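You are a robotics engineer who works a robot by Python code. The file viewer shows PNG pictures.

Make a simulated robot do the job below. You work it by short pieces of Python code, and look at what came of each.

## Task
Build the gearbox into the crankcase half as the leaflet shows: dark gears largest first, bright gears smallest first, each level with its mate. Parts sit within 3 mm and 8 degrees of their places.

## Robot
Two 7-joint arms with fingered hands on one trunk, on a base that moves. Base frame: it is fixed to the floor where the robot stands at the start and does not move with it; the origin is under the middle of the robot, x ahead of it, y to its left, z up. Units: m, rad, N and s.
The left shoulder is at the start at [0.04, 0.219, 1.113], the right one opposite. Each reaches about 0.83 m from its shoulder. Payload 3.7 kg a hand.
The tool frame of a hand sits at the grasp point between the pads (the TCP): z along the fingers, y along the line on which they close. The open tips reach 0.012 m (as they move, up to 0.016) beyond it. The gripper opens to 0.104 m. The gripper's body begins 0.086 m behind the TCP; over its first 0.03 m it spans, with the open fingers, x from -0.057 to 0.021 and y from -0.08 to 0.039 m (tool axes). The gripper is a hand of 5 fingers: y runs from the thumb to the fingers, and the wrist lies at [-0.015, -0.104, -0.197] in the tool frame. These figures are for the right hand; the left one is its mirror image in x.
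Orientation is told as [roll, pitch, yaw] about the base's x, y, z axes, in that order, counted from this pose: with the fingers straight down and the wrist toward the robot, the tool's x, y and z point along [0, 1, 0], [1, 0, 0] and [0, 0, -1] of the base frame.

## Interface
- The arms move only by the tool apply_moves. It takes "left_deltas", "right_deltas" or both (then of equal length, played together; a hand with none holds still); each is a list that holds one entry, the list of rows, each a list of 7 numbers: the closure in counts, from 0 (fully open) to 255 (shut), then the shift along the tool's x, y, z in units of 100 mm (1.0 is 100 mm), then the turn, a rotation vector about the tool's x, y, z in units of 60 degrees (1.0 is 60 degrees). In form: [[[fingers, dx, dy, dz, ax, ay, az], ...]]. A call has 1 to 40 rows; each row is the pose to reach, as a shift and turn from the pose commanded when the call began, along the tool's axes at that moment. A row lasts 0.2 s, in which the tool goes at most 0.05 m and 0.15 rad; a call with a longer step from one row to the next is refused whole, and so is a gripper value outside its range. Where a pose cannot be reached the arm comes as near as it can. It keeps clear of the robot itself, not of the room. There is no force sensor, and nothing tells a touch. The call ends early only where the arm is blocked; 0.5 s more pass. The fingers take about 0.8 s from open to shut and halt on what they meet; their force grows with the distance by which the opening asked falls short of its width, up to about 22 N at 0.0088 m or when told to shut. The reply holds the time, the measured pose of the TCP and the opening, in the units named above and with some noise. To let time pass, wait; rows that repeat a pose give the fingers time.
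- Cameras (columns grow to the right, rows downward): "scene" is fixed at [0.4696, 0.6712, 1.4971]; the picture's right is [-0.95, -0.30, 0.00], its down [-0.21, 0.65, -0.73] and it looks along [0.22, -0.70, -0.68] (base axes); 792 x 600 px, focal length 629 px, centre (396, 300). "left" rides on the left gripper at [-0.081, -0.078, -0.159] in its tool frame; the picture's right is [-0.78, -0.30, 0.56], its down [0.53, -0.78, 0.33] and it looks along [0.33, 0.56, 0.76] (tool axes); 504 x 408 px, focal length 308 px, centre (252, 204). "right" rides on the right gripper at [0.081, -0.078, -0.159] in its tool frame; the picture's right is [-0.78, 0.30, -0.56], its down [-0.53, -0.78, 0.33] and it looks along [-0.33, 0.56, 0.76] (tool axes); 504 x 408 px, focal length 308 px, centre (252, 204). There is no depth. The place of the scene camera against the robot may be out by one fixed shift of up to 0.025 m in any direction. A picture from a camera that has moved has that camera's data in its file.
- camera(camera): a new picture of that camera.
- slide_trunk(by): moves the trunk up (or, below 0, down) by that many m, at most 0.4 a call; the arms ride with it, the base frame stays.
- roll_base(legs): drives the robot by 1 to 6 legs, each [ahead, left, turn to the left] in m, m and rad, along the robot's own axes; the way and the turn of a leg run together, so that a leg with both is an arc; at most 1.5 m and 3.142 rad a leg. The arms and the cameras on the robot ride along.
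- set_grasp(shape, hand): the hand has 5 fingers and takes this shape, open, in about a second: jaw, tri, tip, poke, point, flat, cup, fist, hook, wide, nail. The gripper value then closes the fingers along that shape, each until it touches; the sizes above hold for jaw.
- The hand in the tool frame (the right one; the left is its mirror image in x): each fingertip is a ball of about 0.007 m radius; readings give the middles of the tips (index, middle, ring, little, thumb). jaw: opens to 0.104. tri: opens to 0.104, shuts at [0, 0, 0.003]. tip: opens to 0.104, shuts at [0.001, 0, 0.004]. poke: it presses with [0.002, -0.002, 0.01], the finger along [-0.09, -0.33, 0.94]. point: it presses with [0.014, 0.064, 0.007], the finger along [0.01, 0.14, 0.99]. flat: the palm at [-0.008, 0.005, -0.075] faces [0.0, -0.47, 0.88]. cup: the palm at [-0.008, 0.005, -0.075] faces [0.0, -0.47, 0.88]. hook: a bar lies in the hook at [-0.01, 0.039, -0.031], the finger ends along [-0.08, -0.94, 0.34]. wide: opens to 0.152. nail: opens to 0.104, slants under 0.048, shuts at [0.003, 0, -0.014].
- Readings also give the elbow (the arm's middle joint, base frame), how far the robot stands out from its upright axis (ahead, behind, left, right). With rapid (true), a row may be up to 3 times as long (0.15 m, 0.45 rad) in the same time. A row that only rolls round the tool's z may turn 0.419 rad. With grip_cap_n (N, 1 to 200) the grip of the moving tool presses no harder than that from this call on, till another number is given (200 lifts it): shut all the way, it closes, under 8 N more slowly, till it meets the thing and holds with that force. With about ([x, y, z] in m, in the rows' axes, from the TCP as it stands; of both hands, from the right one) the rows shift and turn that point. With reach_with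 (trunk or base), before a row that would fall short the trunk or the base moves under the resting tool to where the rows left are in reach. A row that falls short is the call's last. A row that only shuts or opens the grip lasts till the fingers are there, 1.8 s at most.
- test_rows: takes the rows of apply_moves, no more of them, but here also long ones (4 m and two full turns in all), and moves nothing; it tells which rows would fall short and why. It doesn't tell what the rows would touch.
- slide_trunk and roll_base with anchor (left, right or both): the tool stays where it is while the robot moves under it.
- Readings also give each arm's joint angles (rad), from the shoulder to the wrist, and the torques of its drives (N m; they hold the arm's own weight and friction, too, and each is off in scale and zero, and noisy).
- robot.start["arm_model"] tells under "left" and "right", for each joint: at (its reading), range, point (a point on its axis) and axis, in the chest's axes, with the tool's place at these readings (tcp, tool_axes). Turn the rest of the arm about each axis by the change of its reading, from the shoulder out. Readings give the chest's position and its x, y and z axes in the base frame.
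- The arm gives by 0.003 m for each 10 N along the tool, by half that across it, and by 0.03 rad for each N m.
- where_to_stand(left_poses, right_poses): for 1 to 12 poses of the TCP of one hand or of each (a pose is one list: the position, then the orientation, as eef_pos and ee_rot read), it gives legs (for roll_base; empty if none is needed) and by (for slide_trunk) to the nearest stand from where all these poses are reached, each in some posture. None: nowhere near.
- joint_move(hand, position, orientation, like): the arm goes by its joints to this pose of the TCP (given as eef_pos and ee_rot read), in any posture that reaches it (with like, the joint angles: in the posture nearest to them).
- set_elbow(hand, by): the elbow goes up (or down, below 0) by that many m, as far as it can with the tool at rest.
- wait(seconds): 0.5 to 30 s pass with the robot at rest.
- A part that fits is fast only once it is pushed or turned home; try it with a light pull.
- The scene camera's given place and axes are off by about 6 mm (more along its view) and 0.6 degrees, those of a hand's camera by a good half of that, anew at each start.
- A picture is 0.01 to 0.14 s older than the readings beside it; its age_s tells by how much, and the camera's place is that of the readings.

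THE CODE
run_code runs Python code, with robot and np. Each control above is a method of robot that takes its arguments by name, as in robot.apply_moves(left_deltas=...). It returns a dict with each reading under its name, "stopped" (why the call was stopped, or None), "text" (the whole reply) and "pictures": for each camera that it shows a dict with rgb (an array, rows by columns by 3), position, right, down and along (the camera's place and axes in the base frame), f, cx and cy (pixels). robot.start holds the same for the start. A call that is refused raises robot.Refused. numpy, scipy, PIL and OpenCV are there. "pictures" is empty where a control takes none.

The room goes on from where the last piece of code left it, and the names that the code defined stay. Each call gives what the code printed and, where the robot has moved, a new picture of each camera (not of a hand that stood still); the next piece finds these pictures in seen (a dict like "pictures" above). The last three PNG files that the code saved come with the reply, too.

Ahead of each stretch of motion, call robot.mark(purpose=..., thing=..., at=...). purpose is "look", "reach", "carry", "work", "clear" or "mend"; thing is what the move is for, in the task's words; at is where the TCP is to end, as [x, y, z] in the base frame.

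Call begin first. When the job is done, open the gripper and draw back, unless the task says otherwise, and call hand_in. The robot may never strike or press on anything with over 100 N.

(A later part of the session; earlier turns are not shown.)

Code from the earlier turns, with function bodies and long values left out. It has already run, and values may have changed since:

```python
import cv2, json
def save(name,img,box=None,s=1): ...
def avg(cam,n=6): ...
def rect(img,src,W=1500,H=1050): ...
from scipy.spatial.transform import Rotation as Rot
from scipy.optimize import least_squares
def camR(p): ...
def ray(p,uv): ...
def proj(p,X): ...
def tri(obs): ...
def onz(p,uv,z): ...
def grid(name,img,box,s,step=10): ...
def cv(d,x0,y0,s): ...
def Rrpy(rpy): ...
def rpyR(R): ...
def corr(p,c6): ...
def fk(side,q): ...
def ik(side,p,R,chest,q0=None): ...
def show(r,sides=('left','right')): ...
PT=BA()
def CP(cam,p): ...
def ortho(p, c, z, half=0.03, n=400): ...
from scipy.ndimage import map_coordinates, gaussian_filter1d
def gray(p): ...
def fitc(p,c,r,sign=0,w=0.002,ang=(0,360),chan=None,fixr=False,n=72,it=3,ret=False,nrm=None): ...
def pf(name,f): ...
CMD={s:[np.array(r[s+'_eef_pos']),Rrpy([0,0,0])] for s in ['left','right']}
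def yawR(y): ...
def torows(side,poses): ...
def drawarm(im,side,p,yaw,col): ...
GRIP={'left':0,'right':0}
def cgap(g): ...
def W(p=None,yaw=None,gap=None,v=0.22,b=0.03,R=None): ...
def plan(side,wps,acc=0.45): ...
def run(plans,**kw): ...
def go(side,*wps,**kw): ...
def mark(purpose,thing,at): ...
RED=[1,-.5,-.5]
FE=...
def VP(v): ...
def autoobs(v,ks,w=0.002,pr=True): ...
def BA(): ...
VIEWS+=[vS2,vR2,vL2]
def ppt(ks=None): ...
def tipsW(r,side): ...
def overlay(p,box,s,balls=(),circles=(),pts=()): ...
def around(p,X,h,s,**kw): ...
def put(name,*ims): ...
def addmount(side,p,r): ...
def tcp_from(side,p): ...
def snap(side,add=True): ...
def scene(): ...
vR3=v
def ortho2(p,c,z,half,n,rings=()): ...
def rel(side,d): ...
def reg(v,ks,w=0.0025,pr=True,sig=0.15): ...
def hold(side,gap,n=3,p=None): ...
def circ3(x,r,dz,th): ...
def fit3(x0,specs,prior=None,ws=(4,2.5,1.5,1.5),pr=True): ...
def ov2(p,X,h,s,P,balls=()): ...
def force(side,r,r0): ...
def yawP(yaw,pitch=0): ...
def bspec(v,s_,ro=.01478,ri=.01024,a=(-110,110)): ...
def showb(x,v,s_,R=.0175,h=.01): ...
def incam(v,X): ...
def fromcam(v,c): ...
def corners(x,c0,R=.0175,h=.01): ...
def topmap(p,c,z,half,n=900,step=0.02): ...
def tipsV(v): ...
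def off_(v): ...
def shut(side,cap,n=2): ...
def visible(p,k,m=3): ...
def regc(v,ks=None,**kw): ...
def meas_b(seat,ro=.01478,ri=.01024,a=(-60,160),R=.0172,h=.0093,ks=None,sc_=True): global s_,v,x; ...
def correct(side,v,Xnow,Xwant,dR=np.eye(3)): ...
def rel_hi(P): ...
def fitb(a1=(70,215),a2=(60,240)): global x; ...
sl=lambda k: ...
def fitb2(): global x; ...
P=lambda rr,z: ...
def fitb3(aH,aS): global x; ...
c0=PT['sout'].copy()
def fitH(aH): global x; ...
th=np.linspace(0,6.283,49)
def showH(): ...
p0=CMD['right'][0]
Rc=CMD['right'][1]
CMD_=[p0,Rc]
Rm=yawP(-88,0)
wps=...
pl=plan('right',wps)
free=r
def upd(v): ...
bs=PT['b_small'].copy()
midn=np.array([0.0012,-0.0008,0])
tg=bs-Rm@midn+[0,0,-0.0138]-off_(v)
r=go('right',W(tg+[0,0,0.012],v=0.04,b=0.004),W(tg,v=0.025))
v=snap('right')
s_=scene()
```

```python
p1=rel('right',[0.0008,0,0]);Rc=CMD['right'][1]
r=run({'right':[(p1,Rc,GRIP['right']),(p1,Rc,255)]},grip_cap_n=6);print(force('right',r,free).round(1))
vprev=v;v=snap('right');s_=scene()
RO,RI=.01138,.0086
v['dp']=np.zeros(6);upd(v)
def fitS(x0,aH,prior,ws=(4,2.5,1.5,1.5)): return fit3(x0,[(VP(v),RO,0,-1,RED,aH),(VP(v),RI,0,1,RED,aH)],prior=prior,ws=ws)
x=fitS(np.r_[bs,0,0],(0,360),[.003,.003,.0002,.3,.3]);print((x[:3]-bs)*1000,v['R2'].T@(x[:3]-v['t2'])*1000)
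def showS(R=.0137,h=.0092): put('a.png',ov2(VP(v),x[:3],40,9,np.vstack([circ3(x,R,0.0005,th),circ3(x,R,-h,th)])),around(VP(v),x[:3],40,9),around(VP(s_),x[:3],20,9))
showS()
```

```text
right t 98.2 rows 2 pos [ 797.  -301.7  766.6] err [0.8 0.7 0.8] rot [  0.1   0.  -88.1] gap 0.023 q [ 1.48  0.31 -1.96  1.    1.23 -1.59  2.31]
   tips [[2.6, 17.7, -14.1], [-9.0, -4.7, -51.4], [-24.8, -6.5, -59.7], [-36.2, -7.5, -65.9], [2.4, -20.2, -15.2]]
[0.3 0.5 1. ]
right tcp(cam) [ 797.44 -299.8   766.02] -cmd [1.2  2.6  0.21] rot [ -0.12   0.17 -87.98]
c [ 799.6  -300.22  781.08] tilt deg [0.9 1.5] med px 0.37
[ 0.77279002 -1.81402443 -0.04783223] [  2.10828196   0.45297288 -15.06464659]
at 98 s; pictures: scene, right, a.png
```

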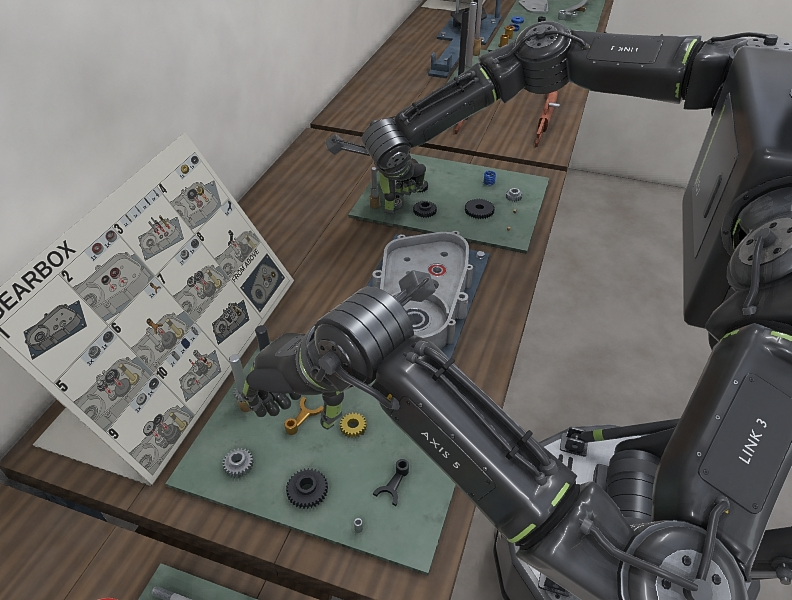

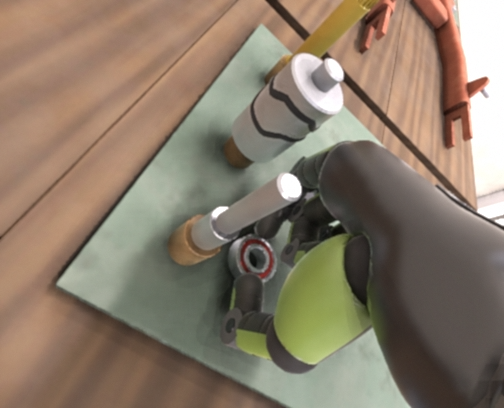

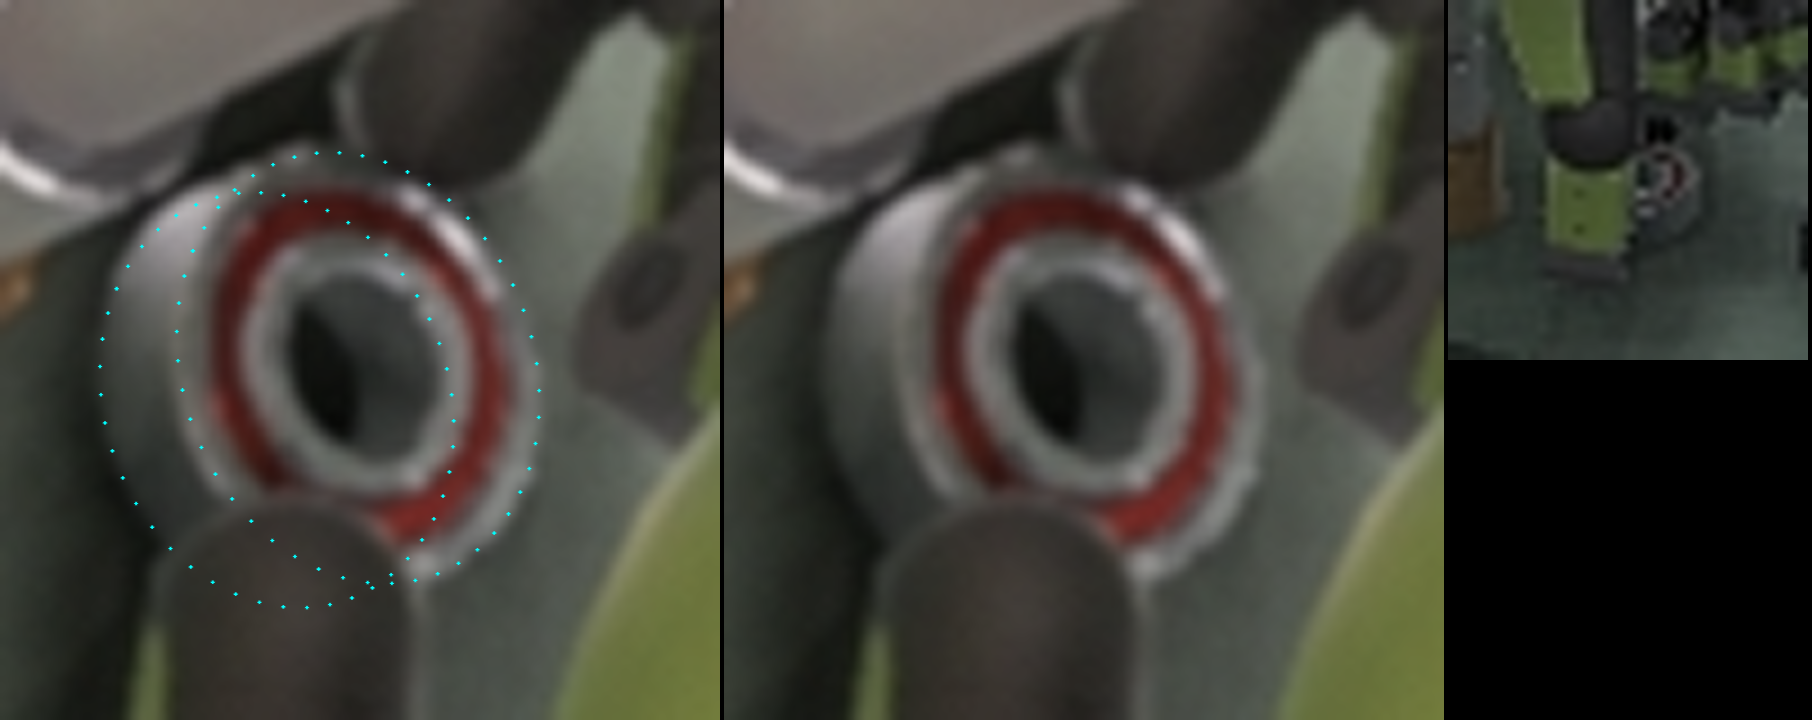

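```python
import inspect
s_=scene()
cg=incam(v,x[:3]);print(x,cg)
save('a.png',s_['p']['rgb'],None,1.5)
save('b.png',v['p']['rgb'],None,2)
ppt()
```

```text
[ 0.79959913 -0.30021614  0.78107651  0.01569929  0.02679549] [0.00288342 0.03098566 0.17548797]
rod [704.9 -86.4 794. ]; drum [ 718.1 -120.7  794.1]; kick [ 659.4 -154.4  794. ]; sout [ 660.2 -109.4  793.9]; sin [661.1 -69.5 794. ]; dfar [746.5 -49.2 811.7]; dnear [600.6 -38.1 811.6]; a [ 739.4 -157.5  811.8]; b [ 650.2 -197.5  811.7]; c [ 605.9 -112.3  811.8]; d [602.7  23.8 811.8]; e [663.9  79.  811.7]; f [720.4  37.5 811.8]; crank [662.8  18.5 795.5]; FL [760.2  78.8 775.3]; NL [605.2  83.3 775.2]; NR [ 601.2 -198.2  775.2]; b_small [ 798.8 -298.4  781.1]; b_big [ 702.5 -386.7  780.7]; D1 [ 633.5 -334.3  780.7]; D3 [ 735.8 -300.1  787.5]; rodtop [ 837.2 -288.2  856.5]; drumtop [ 835.6 -363.4  856.5]; kicktop [ 833.4 -447.7  877.7]; spring [ 635.7 -438.   793.5]; peg [ 566.6 -287.5  778.5]; dow1 [743.1 154.6 790. ]; mR1 [ 877.5 -244.4  771.4]; mR2 [ 523.1 -236.9  771.4]; B4 [610.1 185.5 780.9]; Y [689.5 225.  780.8]; ofork [768.7 255.4 787.7]; B3 [812.9 326.5 787.5]; outtop [846.  166.6 861.1]; mL2 [530.7 118.4 771.4]; mL1 [884.9 111.1 771.4]; FR [ 754.2 -201.   775.2]; D4 [ 771.8 -377.3  780.8]; B2 [ 576.6 -401.2  787.6]; intop [848.7 236.2 873.2]; D2 [711.2 333.2 787.5]; dfork [603.7 269.7 786.7]
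at 98 s; pictures: a.png, b.png
```

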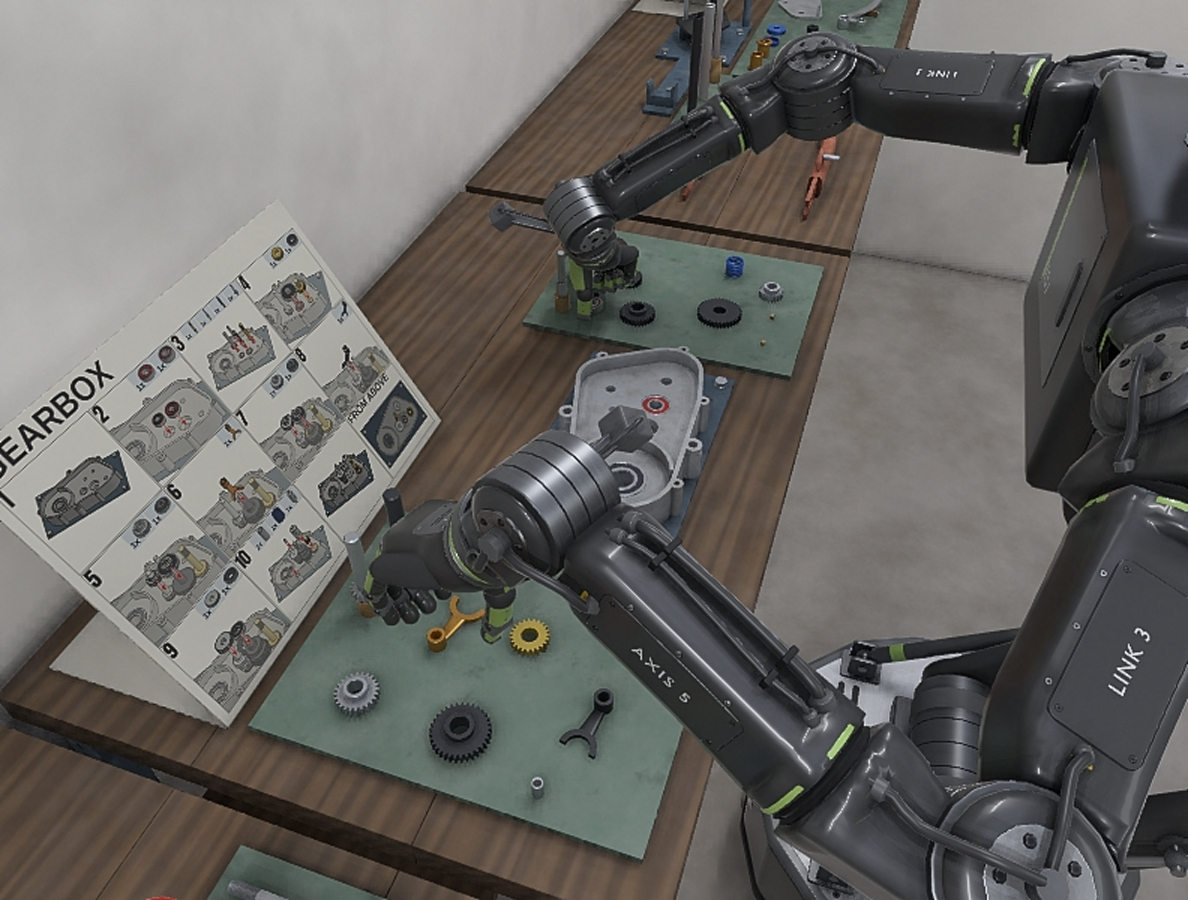

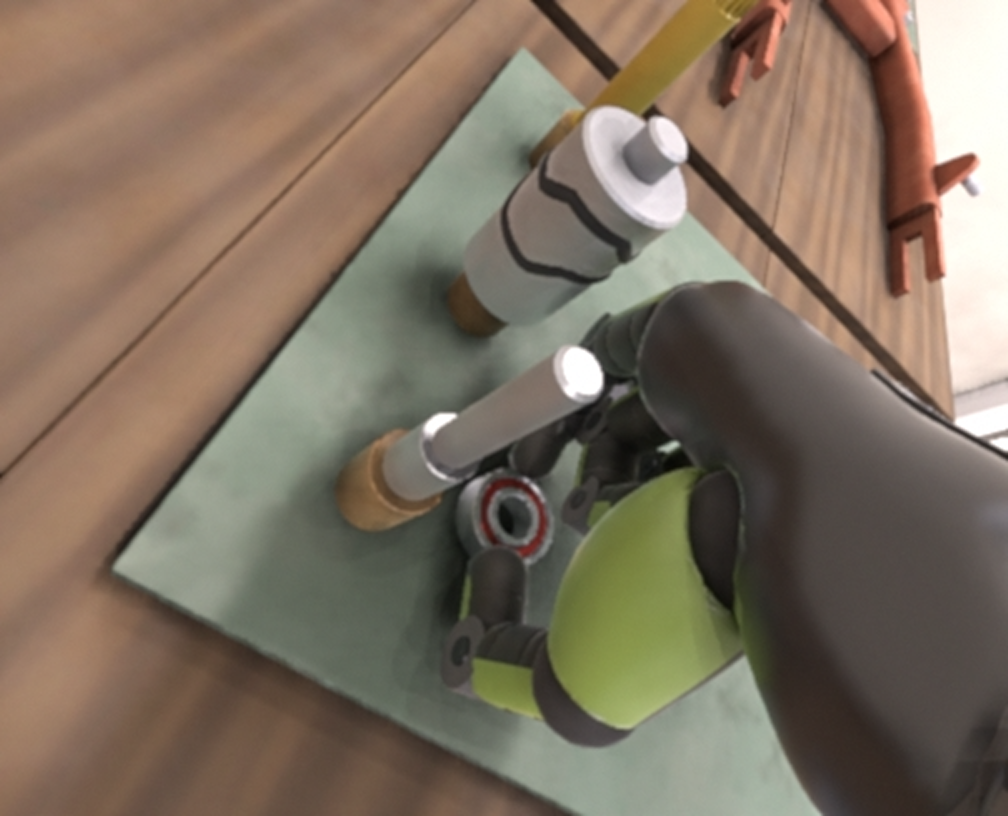

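```python
bt=np.array([2.1,0.45,-15.1])/1000
Rt=yawR(-43)@Rot.from_euler('y',np.radians(-8)).as_matrix()
ux=yawR(-43)[:,0]
tgt=PT['sin']+np.r_[0,0,0.0097+0.020]-0.002*ux-Rt@bt-np.r_[0.001,0.0015,0]
wps=[W((0.7950,-0.3022,0.795),v=0.06,b=0.012),W((0.772,-0.275,0.85),v=0.2),W(tgt+np.r_[0.008,-0.012,0.04],R=Rt,v=0.22),W(tgt,v=0.08)]
pl=plan('right',wps)
t=robot.test_rows(right_deltas=[torows('right',pl)]);print(t['text'][:600])
print(len(pl),tgt)
```

```text
every row is in reach
right fingertips at the last pose, as now bent (base frame): [[0.672, -0.084, 0.823], [0.652, -0.074, 0.862], [0.639, -0.082, 0.872], [0.632, -0.089, 0.88], [0.644, -0.059, 0.824]]
14 [ 0.65557619 -0.07521781  0.80907495]
at 98 s; pictures: scene
```

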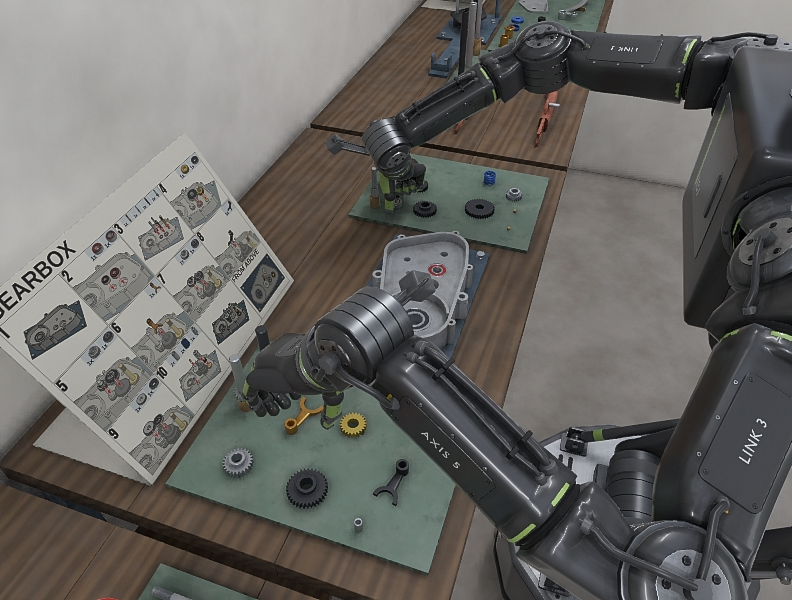

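```python
mark('carry','small bearing',PT['sin']+np.r_[0,0,-0.005])
r=run({'right':pl});free=r
v=snap('right');s_=scene()
regc(v,['dfar','rod','drum','a','c','kick'])
xs=fromcam(v,cg);print(xs)
save('b.png',v['p']['rgb'],None,2)
put('a.png',around(VP(v),xs,50,8,circles=[(PT['sin'],.014),(xs,RO)]))
```

```text
right t 101.4 rows 14 pos [656.6 -74.4 808.1] err [ 1.   0.8 -1. ] rot [ -8.2   0.2 -42.8] gap 0.0225 q [ 1.6   0.03 -1.94  1.6   1.2  -1.74  2.3 ]
   tips [[2.6, 17.7, -14.1], [-9.4, -2.9, -57.7], [-25.0, -5.3, -64.9], [-37.0, -5.9, -70.3], [2.4, -20.2, -15.2]]
right tcp(cam) [655.7  -72.85 809.23] -cmd [0.13 2.37 0.16] rot [ -8.16   0.21 -42.86]
reg ['dfar', 'rod', 'drum', 'a', 'c'] res px [ 0.16  0.22  0.26 -0.25  0.03 -0.18 -0.48 -0.29 -0.19  1.16] 
  tcp [655.91 -72.98 809.27] -cmd [0.33 2.24 0.2 ] [ -7.98   0.06 -42.94]
[ 0.65908455 -0.07021293  0.82391068]
at 101 s; pictures: scene, right, b.png, a.png
```

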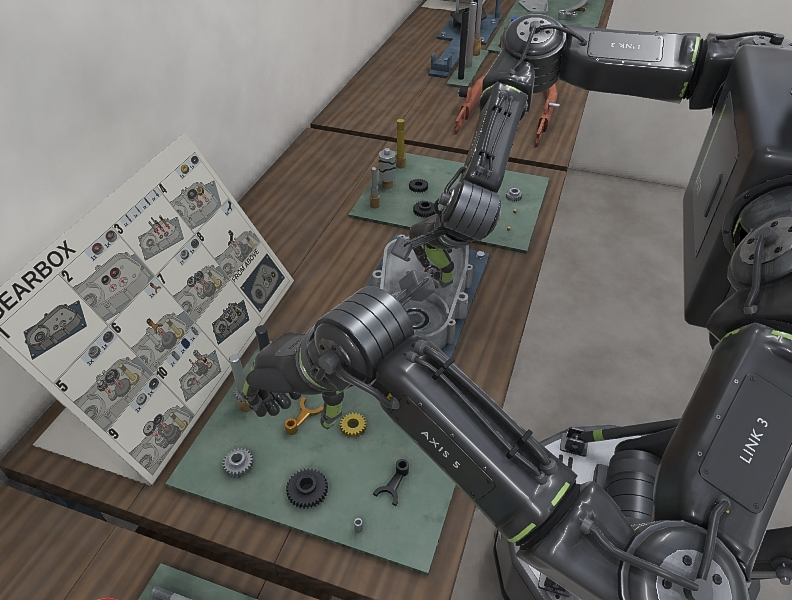

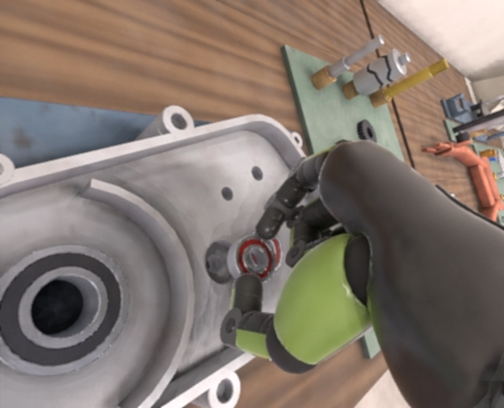

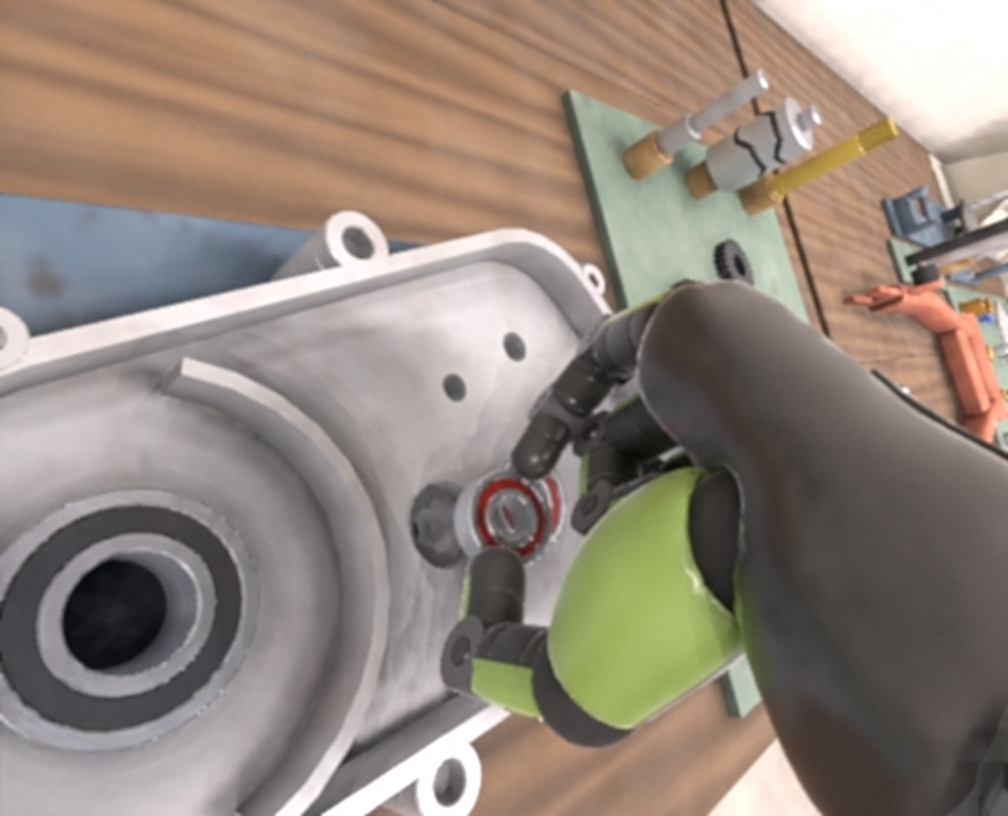

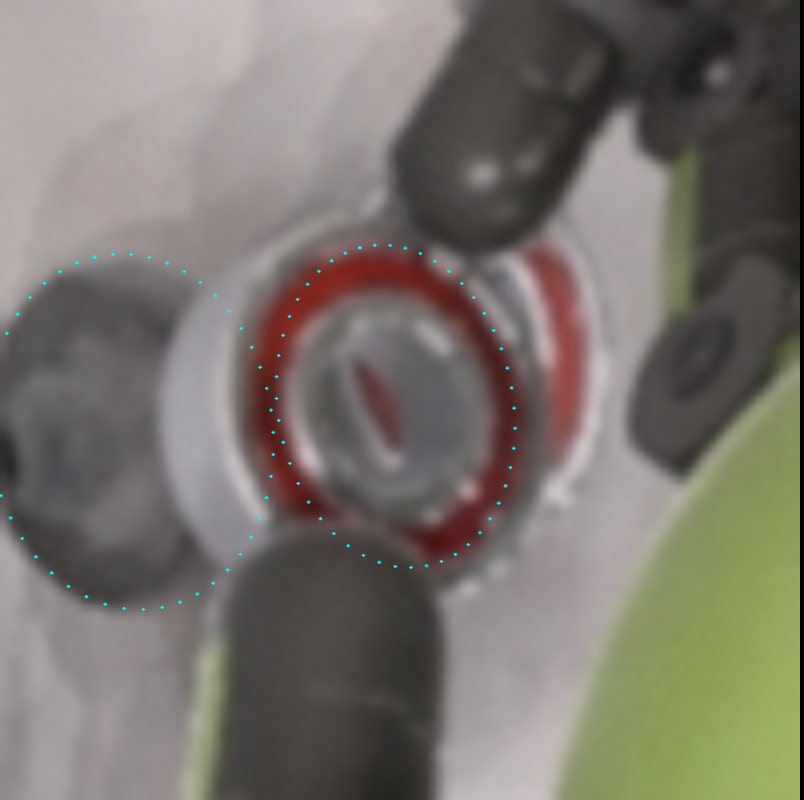

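```python
v['obs']={};v['dp']=np.zeros(6)
reg(v,['dfar','rod','drum','dnear','crank'])
P=VP(v)
f=fitc(P,PT['sin'],.014,1,0.002,ang=(15,185),ret=True);pf('sin',f)
f2=fitc(P,PT['sin'],.014,1,0.002,ang=(15,185),ret=True,fixr=True);pf('sin fix',f2)
xs=fromcam(v,cg)
rv=Rot.from_matrix(Rt@yawR(-43).T).as_rotvec();print(np.degrees(rv))
x=fitS(np.r_[xs,rv[:2]],[(-20,100),(190,290)],[.003,.003,.003,.2,.2]);print((x[:3]-xs)*1000)
th=np.radians(np.arange(0,360,8.))
put('a.png',ov2(P,x[:3],55,8,np.vstack([circ3(x,.0137,0.0005,th),circ3(x,.0137,-.0092,th),circ3(x,RO,0,th),circ3(np.r_[PT['sin'],0,0],.014,0,th)])))
```

```text
reg ['dfar', 'rod', 'drum', 'dnear', 'crank'] res px [-0.12 -0.13 -0.01 -0.08 -0.05 -0.01 -0.23  0.22  0.77 -0.01] 
  tcp [656.13 -73.83 808.8 ] -cmd [ 0.56  1.39 -0.28] [ -8.13   0.1  -42.81]
sin [661.2  -69.2  794.04] d=27.36 e=0.06
sin fix [661.19 -69.6  794.04] d=28.00 e=0.11
[-5.85082961e+00  5.45598688e+00  1.76995937e-15]
c [659.18 -71.3  822.1 ] tilt deg [-10.    5.6] med px 0.23
[-0.15241987 -0.2579427  -1.3205452 ]
at 101 s; pictures: a.png
```

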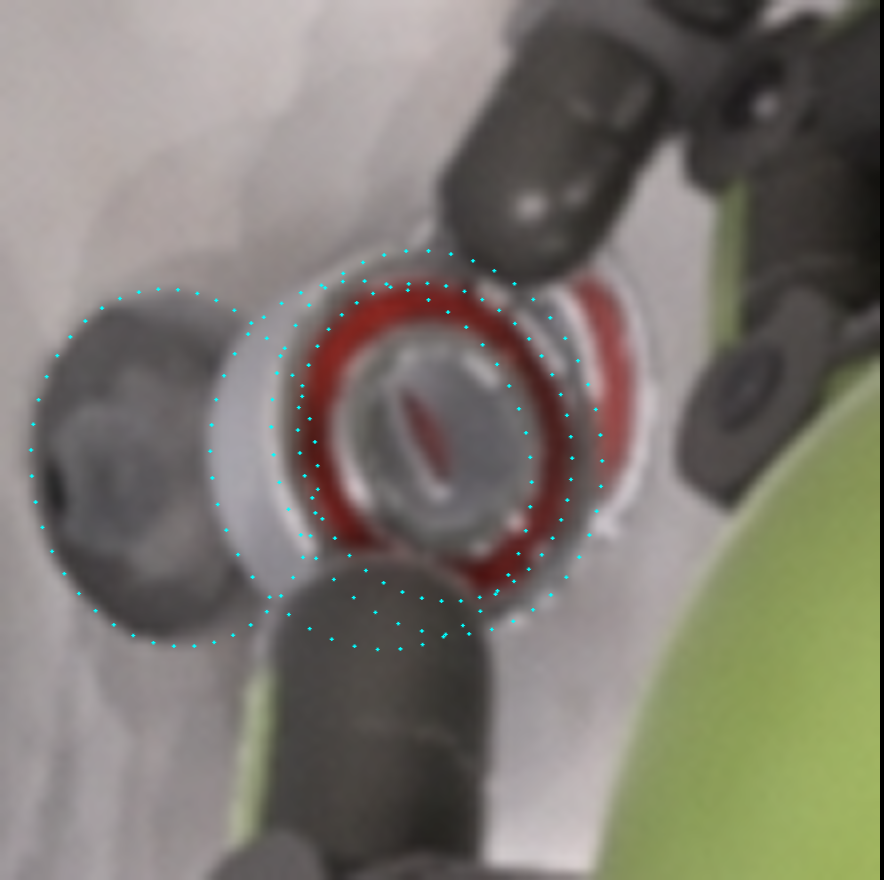

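```python
vg=[w for w in VIEWS if w['cam']=='right'][-1]
def labels(p,x,r,h,s):
    im=around(p,x[:3],h,s);u=proj(p,x[:3]).round()
    for a in range(0,360,30):
        q=(proj(p,circ3(x,r,0,np.radians([a])))[0]-(u-h))*s
        cv2.putText(im,str(a),tuple(q.astype(int).tolist()),0,.5,(255,255,0),1);cv2.circle(im,tuple(q.astype(int).tolist()),2,(0,255,255),-1)
    return im
R_=P['rgb'].astype(np.float32)@np.array(RED,np.float32)
Pr=dict(P);Pr['rgb']=np.repeat(np.clip(R_*3,0,255).astype(np.uint8)[...,None],3,2)
put('a.png',labels(P,x,RO,30,12),ov2(Pr,x[:3],30,12,np.vstack([circ3(x,RO,0,th),circ3(x,RI,0,th)])))
for arcs in ([(-20,95),(190,300)],[(-30,100),(180,330)],[(0,90),(200,290)]):
    y=fitS(x,arcs,[.003,.003,.003,.2,.2])
```

```text
c [659.16 -71.75 821.61] tilt deg [-9.9  6.6] med px 0.23
c [659.16 -71.72 821.64] tilt deg [-9.9  6.6] med px 0.23
c [659.15 -72.48 820.85] tilt deg [-10.6   6.7] med px 0.23
at 101 s; pictures: a.png
```

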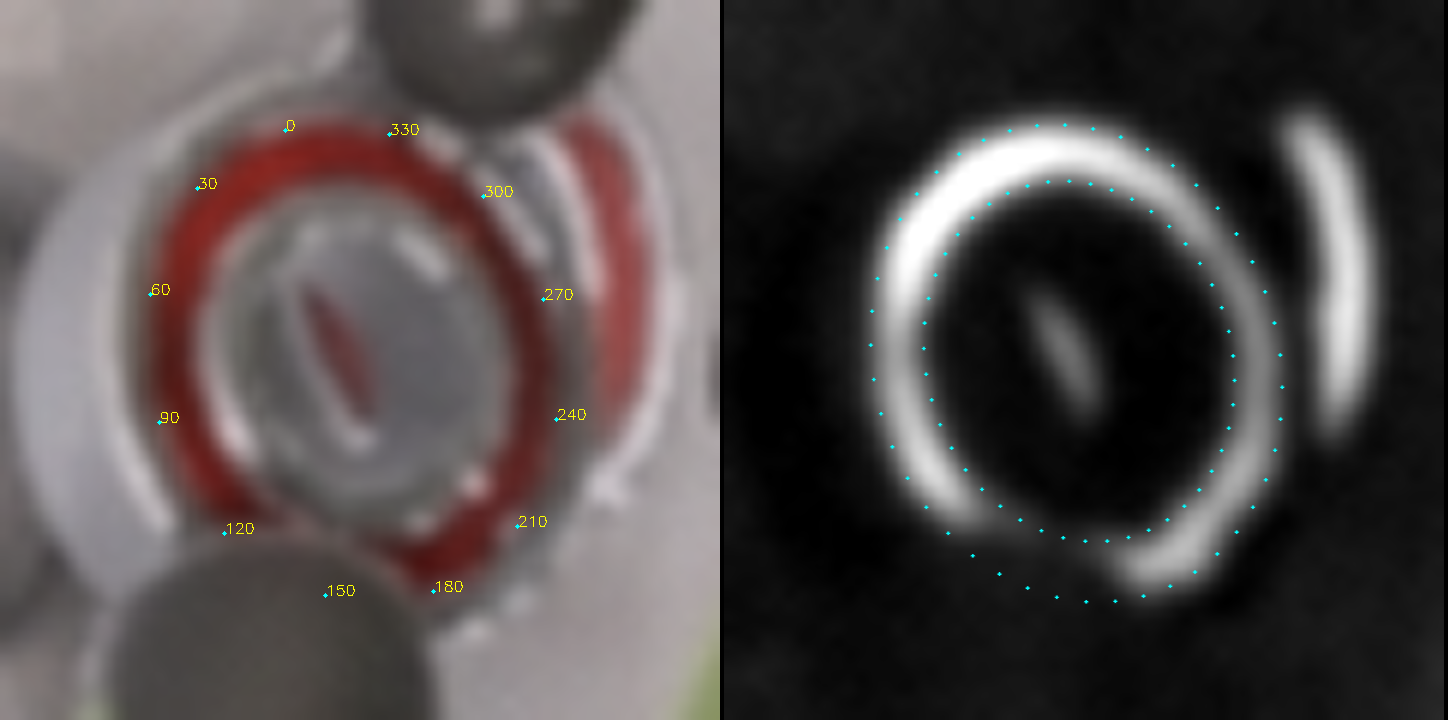

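```python
def fitP(v,x0,specs,sig=(.001,.0002,.001,.07,.07),ws=(3,2,1.5,1.5),xp=None,pr=True):
    """like fit3, but the prior on the centre is in the tool's axes"""
    x=np.array(x0,float);xp=x.copy() if xp is None else np.array(xp);Rt_=v['R2'];sig=np.array(sig)
    for w in ws:
        D=[]
        for p,r,dz,sg,ch,ang in specs:
            im=gray(p) if ch is None else p['rgb'].astype(np.float32)@np.array(ch,np.float32)
            t_=np.concatenate([np.radians(np.arange(a,b,5.)) for a,b in ([ang] if np.ndim(ang)==1 else ang)])
            U=proj(p,circ3(x,r,dz,t_));T=proj(p,circ3(x,r,dz,t_+.01))-U;N=np.stack([T[:,1],-T[:,0]],-1);N/=np.linalg.norm(N,axis=1)[:,None]
            N*=np.sign(((proj(p,circ3(x,r*1.01,dz,t_))-U)*N).sum(1))[:,None]
            ww=w if p['f']<400 else max(w*0.45,1.0)
            t=np.linspace(-ww,ww,41);Q=U[:,None]+N[:,None]*t[None,:,None]-0.5
            I=map_coordinates(im,[Q[...,1],Q[...,0]],order=3,mode='nearest');G=gaussian_filter1d(I,1.5,axis=1,order=1,mode='nearest')
            G=np.abs(G) if sg==0 else G*sg;j=G.argmax(1);g=G.max(1);ok=(j>0)&(j<40)&(g>0.4*np.median(g))
            D.append((p,r,dz,t_[ok],N[ok],(U+N*t[j][:,None])[ok]))
        def f(y):
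            return np.concatenate([((proj(p,circ3(y,r,dz,t_))-E)*N).sum(1) for p,r,dz,t_,N,E in D]+[np.r_[Rt_.T@(y[:3]-xp[:3]),y[3:]-xp[3:]]/sig*0.8])
        s=least_squares(f,x,loss=lambda z:_loss(z,5),f_scale=0.25,x_scale=[.001]*3+[.02]*2);x=s.x
    if pr: print('c',(x[:3]*1000).round(2),'tilt deg',np.degrees(x[3:]).round(1),'moved in tool',(Rt_.T@(x[:3]-xp[:3])*1000).round(2),'med px %.2f'%np.median(np.abs(s.fun[:-5])))
    return x
def _loss(z,k):
    t=1+z;rho=np.array([2*(t**.5-1),t**-.5,-.5*t**-1.5]);rho[:,-k:]=[z[-k:],np.ones(k),np.zeros(k)];return rho
aS=[(-40,110),(180,320)]
x0=np.r_[xs,rv[:2]+np.array([0.0157,0.0268])@np.array([[.707,.707],[-.707,.707]])]
x=fitP(v,x0,[(P,RO,0,-1,RED,aS),(P,RI,0,1,RED,aS)])
x=fitP(v,x,[(P,RO,0,-1,RED,aS),(P,RI,0,1,RED,aS),(P,.0137,-.0092,-1,None,(50,100))],xp=x0)
put('a.png',ov2(P,x[:3],55,8,np.vstack([circ3(x,.0137,0.0005,th),circ3(x,.0137,-.0092,th),circ3(x,RO,0,th)])),ov2(Pr,x[:3],30,12,np.vstack([circ3(x,RO,0,th),circ3(x,RI,0,th)])))
corners(x,PT['sin'],.0137,.0092)
```

```text
c [659.23 -71.05 822.36] tilt deg [-9.2  6.5] moved in tool [ 0.06 -0.07  1.06] med px 0.23
c [659.23 -71.01 822.4 ] tilt deg [-9.1  6.4] moved in tool [ 0.1  -0.1   1.02] med px 0.23
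[[11.1, 0.7, 25.7], [-15.8, 0.7, 31.0]]
[[9.4, 0.7, 16.7], [-17.5, 0.7, 22.0]]
tilt 11.1
at 101 s; pictures: a.png
```

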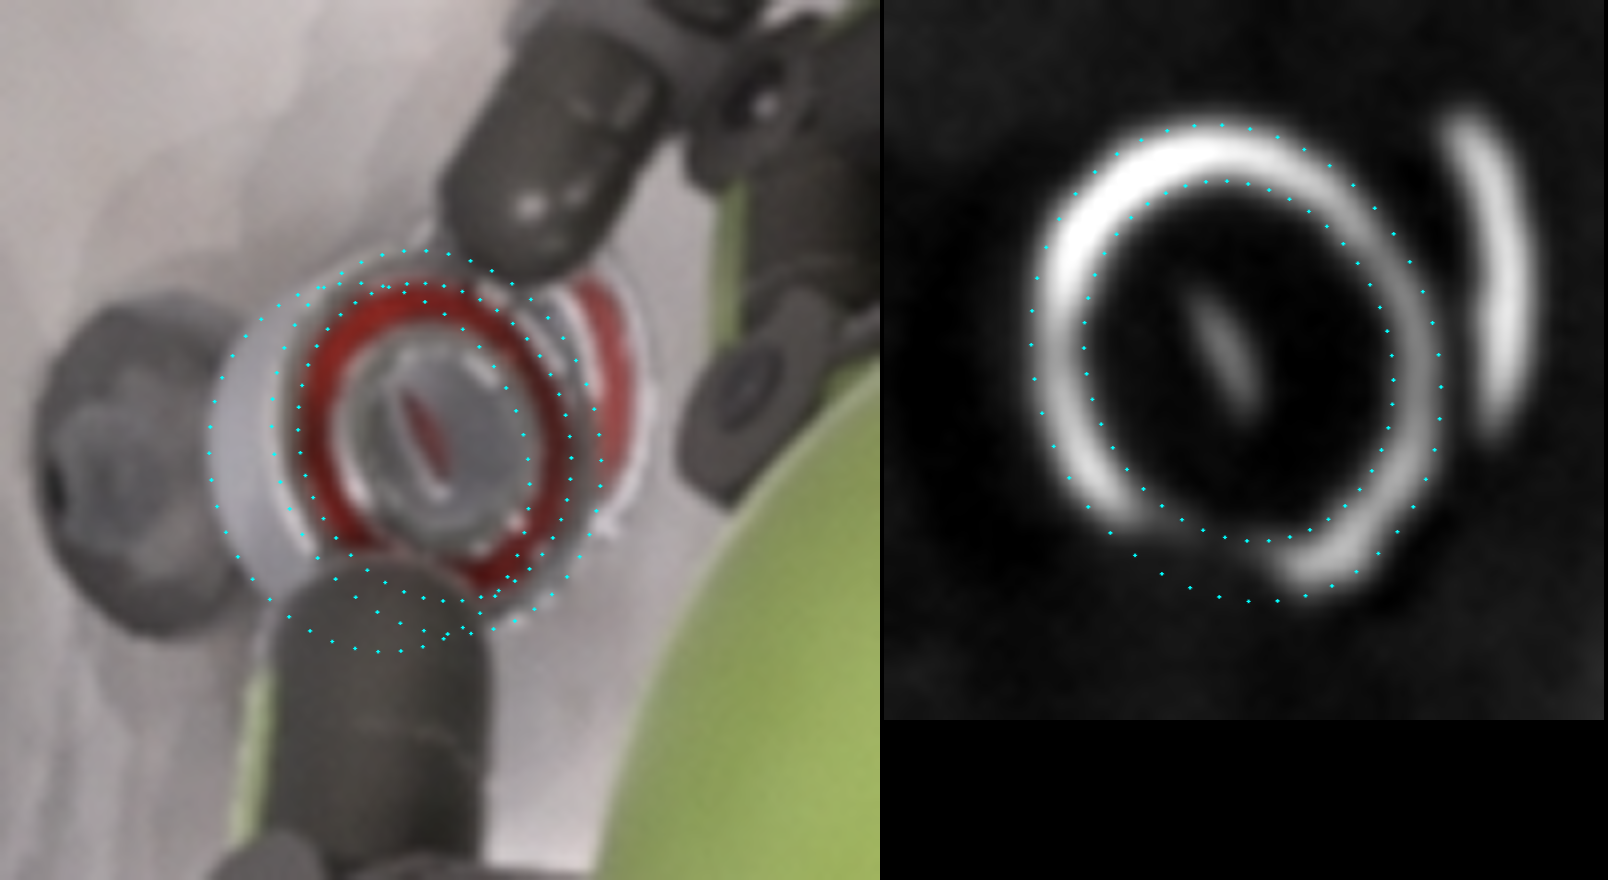

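```python
def onplane(p,uv,X0,n):
    d=ray(p,uv);return p['position']+d*((X0-p['position'])@n)/(d@n)
for uv,xx in [((460,652),.010),((442,660),.010),((460,695),.010),((540,715),.010),((600,742),.005),((462,600),.008)]:
    X=onplane(P,np.array(uv)/2,v['t2']+v['R2'][:,0]*xx,v['R2'][:,0]);print(uv,(X*1000).round(1),(v['R2'].T@(X-v['t2'])*1000).round(1),'r crank %.1f'%(np.linalg.norm(X[:2]-PT['crank'][:2])*1000))
put('a.png',topmap(P,[0.66,-0.04],0.8117,0.08,900))
```

```text
(460, 652) [634.8 -35.7 832.5] [ 10.  -41.6 -25.3] r crank 61.0
(442, 660) [632.8 -35.3 825.2] [ 10.  -43.3 -17.9] r crank 61.6
(460, 695) [628.5 -28.6 838.8] [ 10.  -51.  -31.7] r crank 58.3
(540, 715) [629.4 -23.8 868.3] [ 10.  -53.7 -61.4] r crank 53.9
(600, 742) [625.7 -25.  879.6] [  5.  -55.6 -72.2] r crank 57.2
(462, 600) [643.  -48.3 820.8] [  8.  -27.  -13.2] r crank 69.7
at 101 s; pictures: a.png
```

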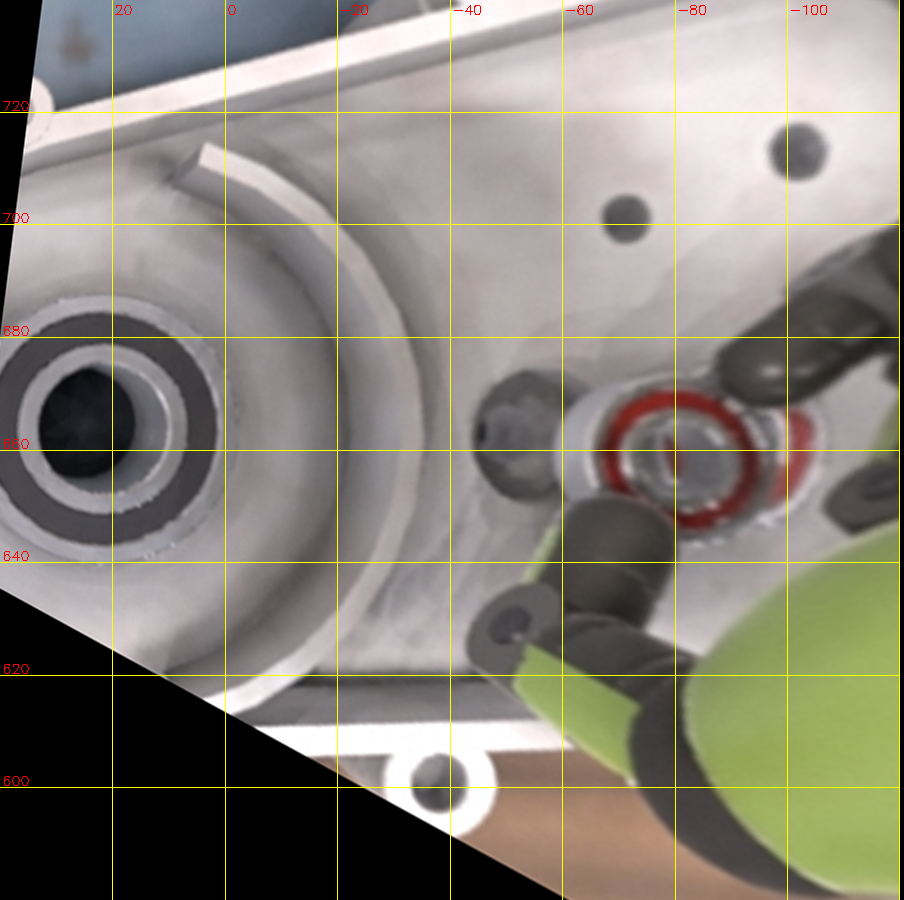

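```python
def lowc(x,R=.0137,h=.0092):
    u=np.array([x[4],-x[3],0]);u/=np.linalg.norm(u)
    return circ3(x,R,-h,np.array([np.arctan2(u[1],u[0])]))[0],u
def measS(prior=(.001,.0002,.001,.05,.05)):
    global v,x,P,cg,Rg
    v=snap('right');reg(v,['dfar','rod','drum','dnear','crank']);P=VP(v)
    x0=np.r_[fromcam(v,cg),Rot.from_matrix(camR(P)@Rg).as_rotvec()[:2]]
    n=camR(P)@Rg[:,2];x0[3:]=[-np.arcsin(n[1]),np.arcsin(n[0])]
    x=fitP(v,x0,[(P,RO,0,-1,RED,aS),(P,RI,0,1,RED,aS)],sig=prior)
    corners(x,PT['sin'],.0137,.0092)
    put('a.png',ov2(P,x[:3],45,8,np.vstack([circ3(x,.0137,0.0005,th),circ3(x,.0137,-.0092,th),circ3(np.r_[PT['sin'],0,0],.014,0,th)])),around(P,x[:3],45,8))
def keepS():
    global cg,Rg
    cg=incam(v,x[:3]);Rg=camR(P).T@Rot.from_rotvec([x[3],x[4],0]).as_matrix()
keepS()
lc,u=lowc(x)
p,R=correct('right',v,lc,PT['sin']+0.012*u+np.r_[0,0,0.002])
r=go('right',W(p,R=R,v=0.04));free=r
measS()
```

```text
right t 102.5 rows 3 pos [658.3 -72.8 793. ] err [ 0.6  0.6 -1.4] rot [ -8.2   0.2 -42.8] gap 0.0225 q [ 1.57  0.02 -1.96  1.57  1.18 -1.72  2.3 ]
   tips [[2.6, 17.7, -14.1], [-9.4, -2.9, -57.7], [-25.0, -5.3, -64.9], [-37.0, -5.9, -70.3], [2.4, -20.2, -15.2]]
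right tcp(cam) [657.76 -72.51 794.16] -cmd [ 0.1   0.94 -0.22] rot [ -8.22   0.25 -42.81]
reg ['dfar', 'rod', 'drum', 'dnear', 'crank'] res px [-0.13 -0.07 -0.03 -0.18 -0.05 -0.01 -0.23  0.42  1.04 -0.06] 
  tcp [658.17 -72.81 793.74] -cmd [ 0.52  0.63 -0.64] [ -8.15   0.18 -42.81]
c [661.23 -70.04 807.28] tilt deg [-9.2  6.1] moved in tool [-0.05 -0.01  0.09] med px 0.30
[[13.1, -0.4, 10.6], [-13.8, -0.4, 15.9]]
[[11.3, -0.4, 1.6], [-15.6, -0.4, 6.8]]
tilt 11.1
at 102 s; pictures: scene, right, a.png
```

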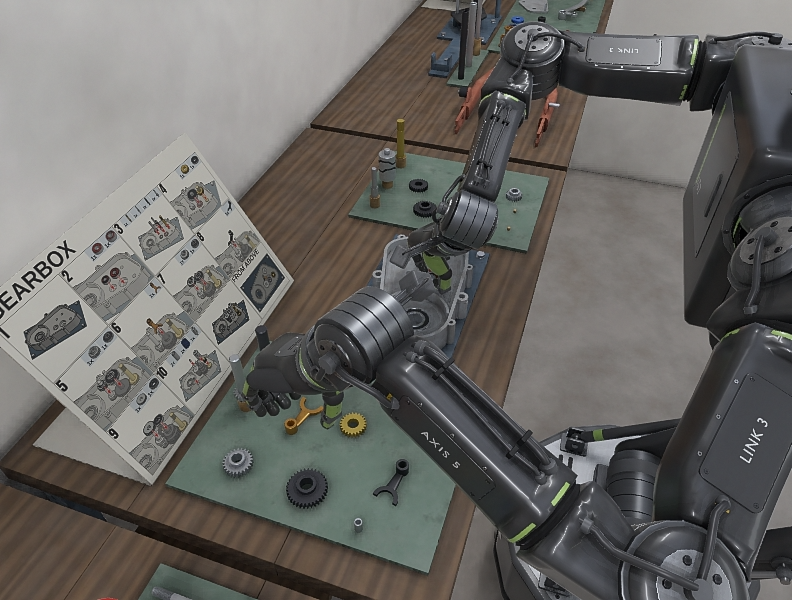

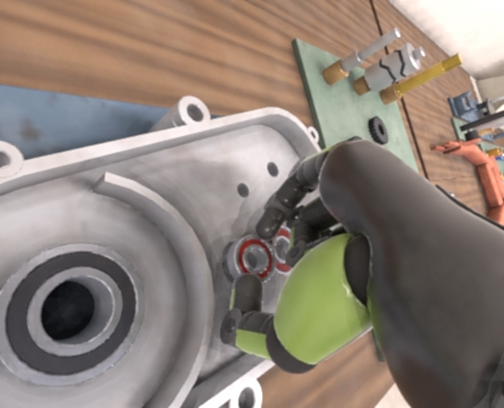

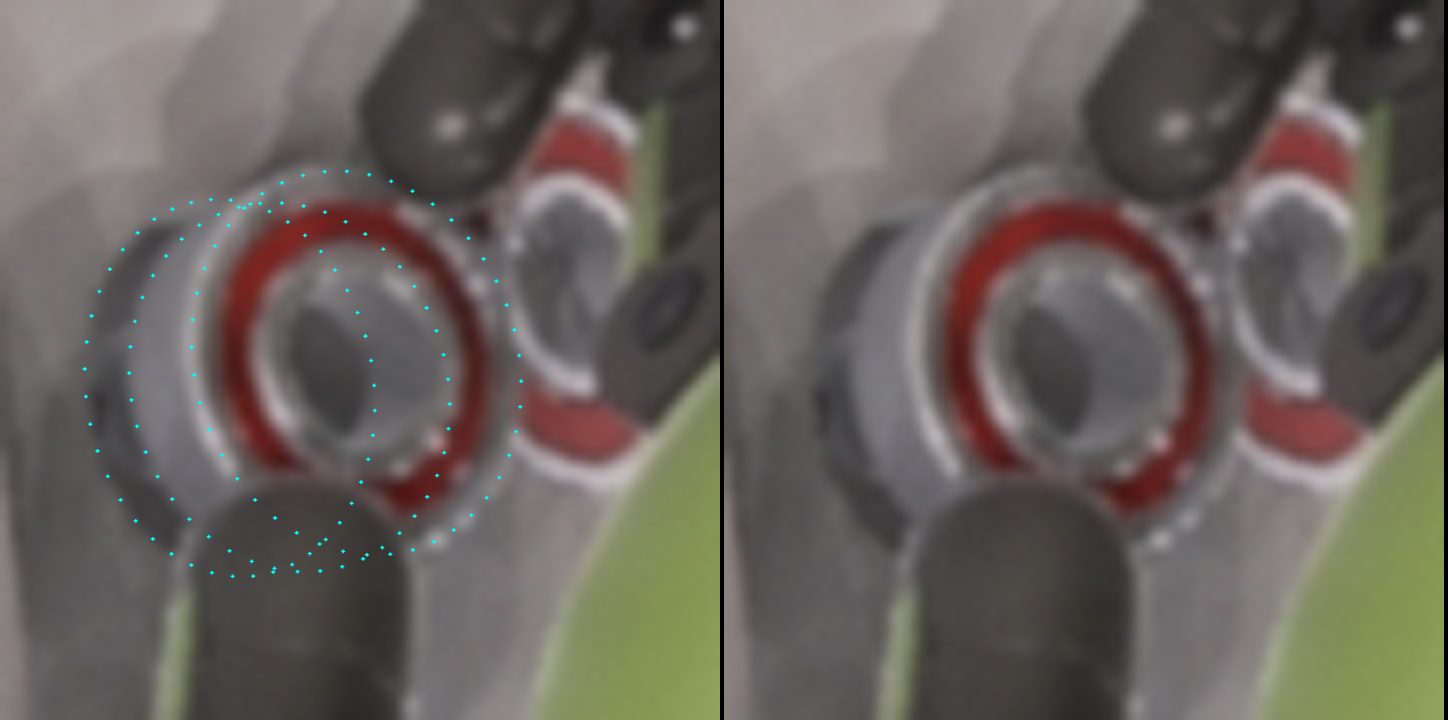

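```python
lc,u=lowc(x)
p1,R=correct('right',v,lc,PT['sin']+0.0122*u+np.r_[0,0,-0.0012])
p2,R=correct('right',v,lc,PT['sin']+0.0142*u+np.r_[0,0,-0.0018])
r=run({'right':[(p1,R,255),(p1,R,255),(p2,R,255),(p2,R,255)]})
print('F',force('right',r,free).round(1))
measS()
```

```text
right t 103.3 rows 4 pos [657.8 -71.2 790.8] err [-1.1 -0.4 -0.2] rot [ -8.2   0.2 -42.8] gap 0.0225 q [ 1.56  0.01 -1.96  1.56  1.18 -1.71  2.3 ]
   tips [[2.6, 17.7, -14.1], [-9.4, -2.9, -57.7], [-25.0, -5.3, -64.9], [-37.0, -5.9, -70.3], [2.4, -20.2, -15.2]]
F [ 0.8 -0.8 -1.1]
right tcp(cam) [659.15 -70.38 790.22] -cmd [ 0.21  0.43 -0.78] rot [ -8.2    0.26 -42.78]
reg ['dfar', 'rod', 'drum', 'dnear', 'crank'] res px [-0.15 -0.11 -0.01 -0.15 -0.01 -0.01 -0.28  0.37  1.05 -0.02] 
  tcp [658.6  -70.32 790.5 ] -cmd [-0.34  0.5  -0.5 ] [ -8.17   0.18 -42.8 ]
c [661.7  -67.52 804.19] tilt deg [-9.8  6.5] moved in tool [-0.06  0.   -0.08] med px 0.30
[[15.4, 0.6, 7.4], [-11.4, 0.6, 13.0]]
[[13.5, 0.6, -1.6], [-13.3, 0.6, 4.0]]
tilt 11.8
at 103 s; pictures: scene, right, a.png
```

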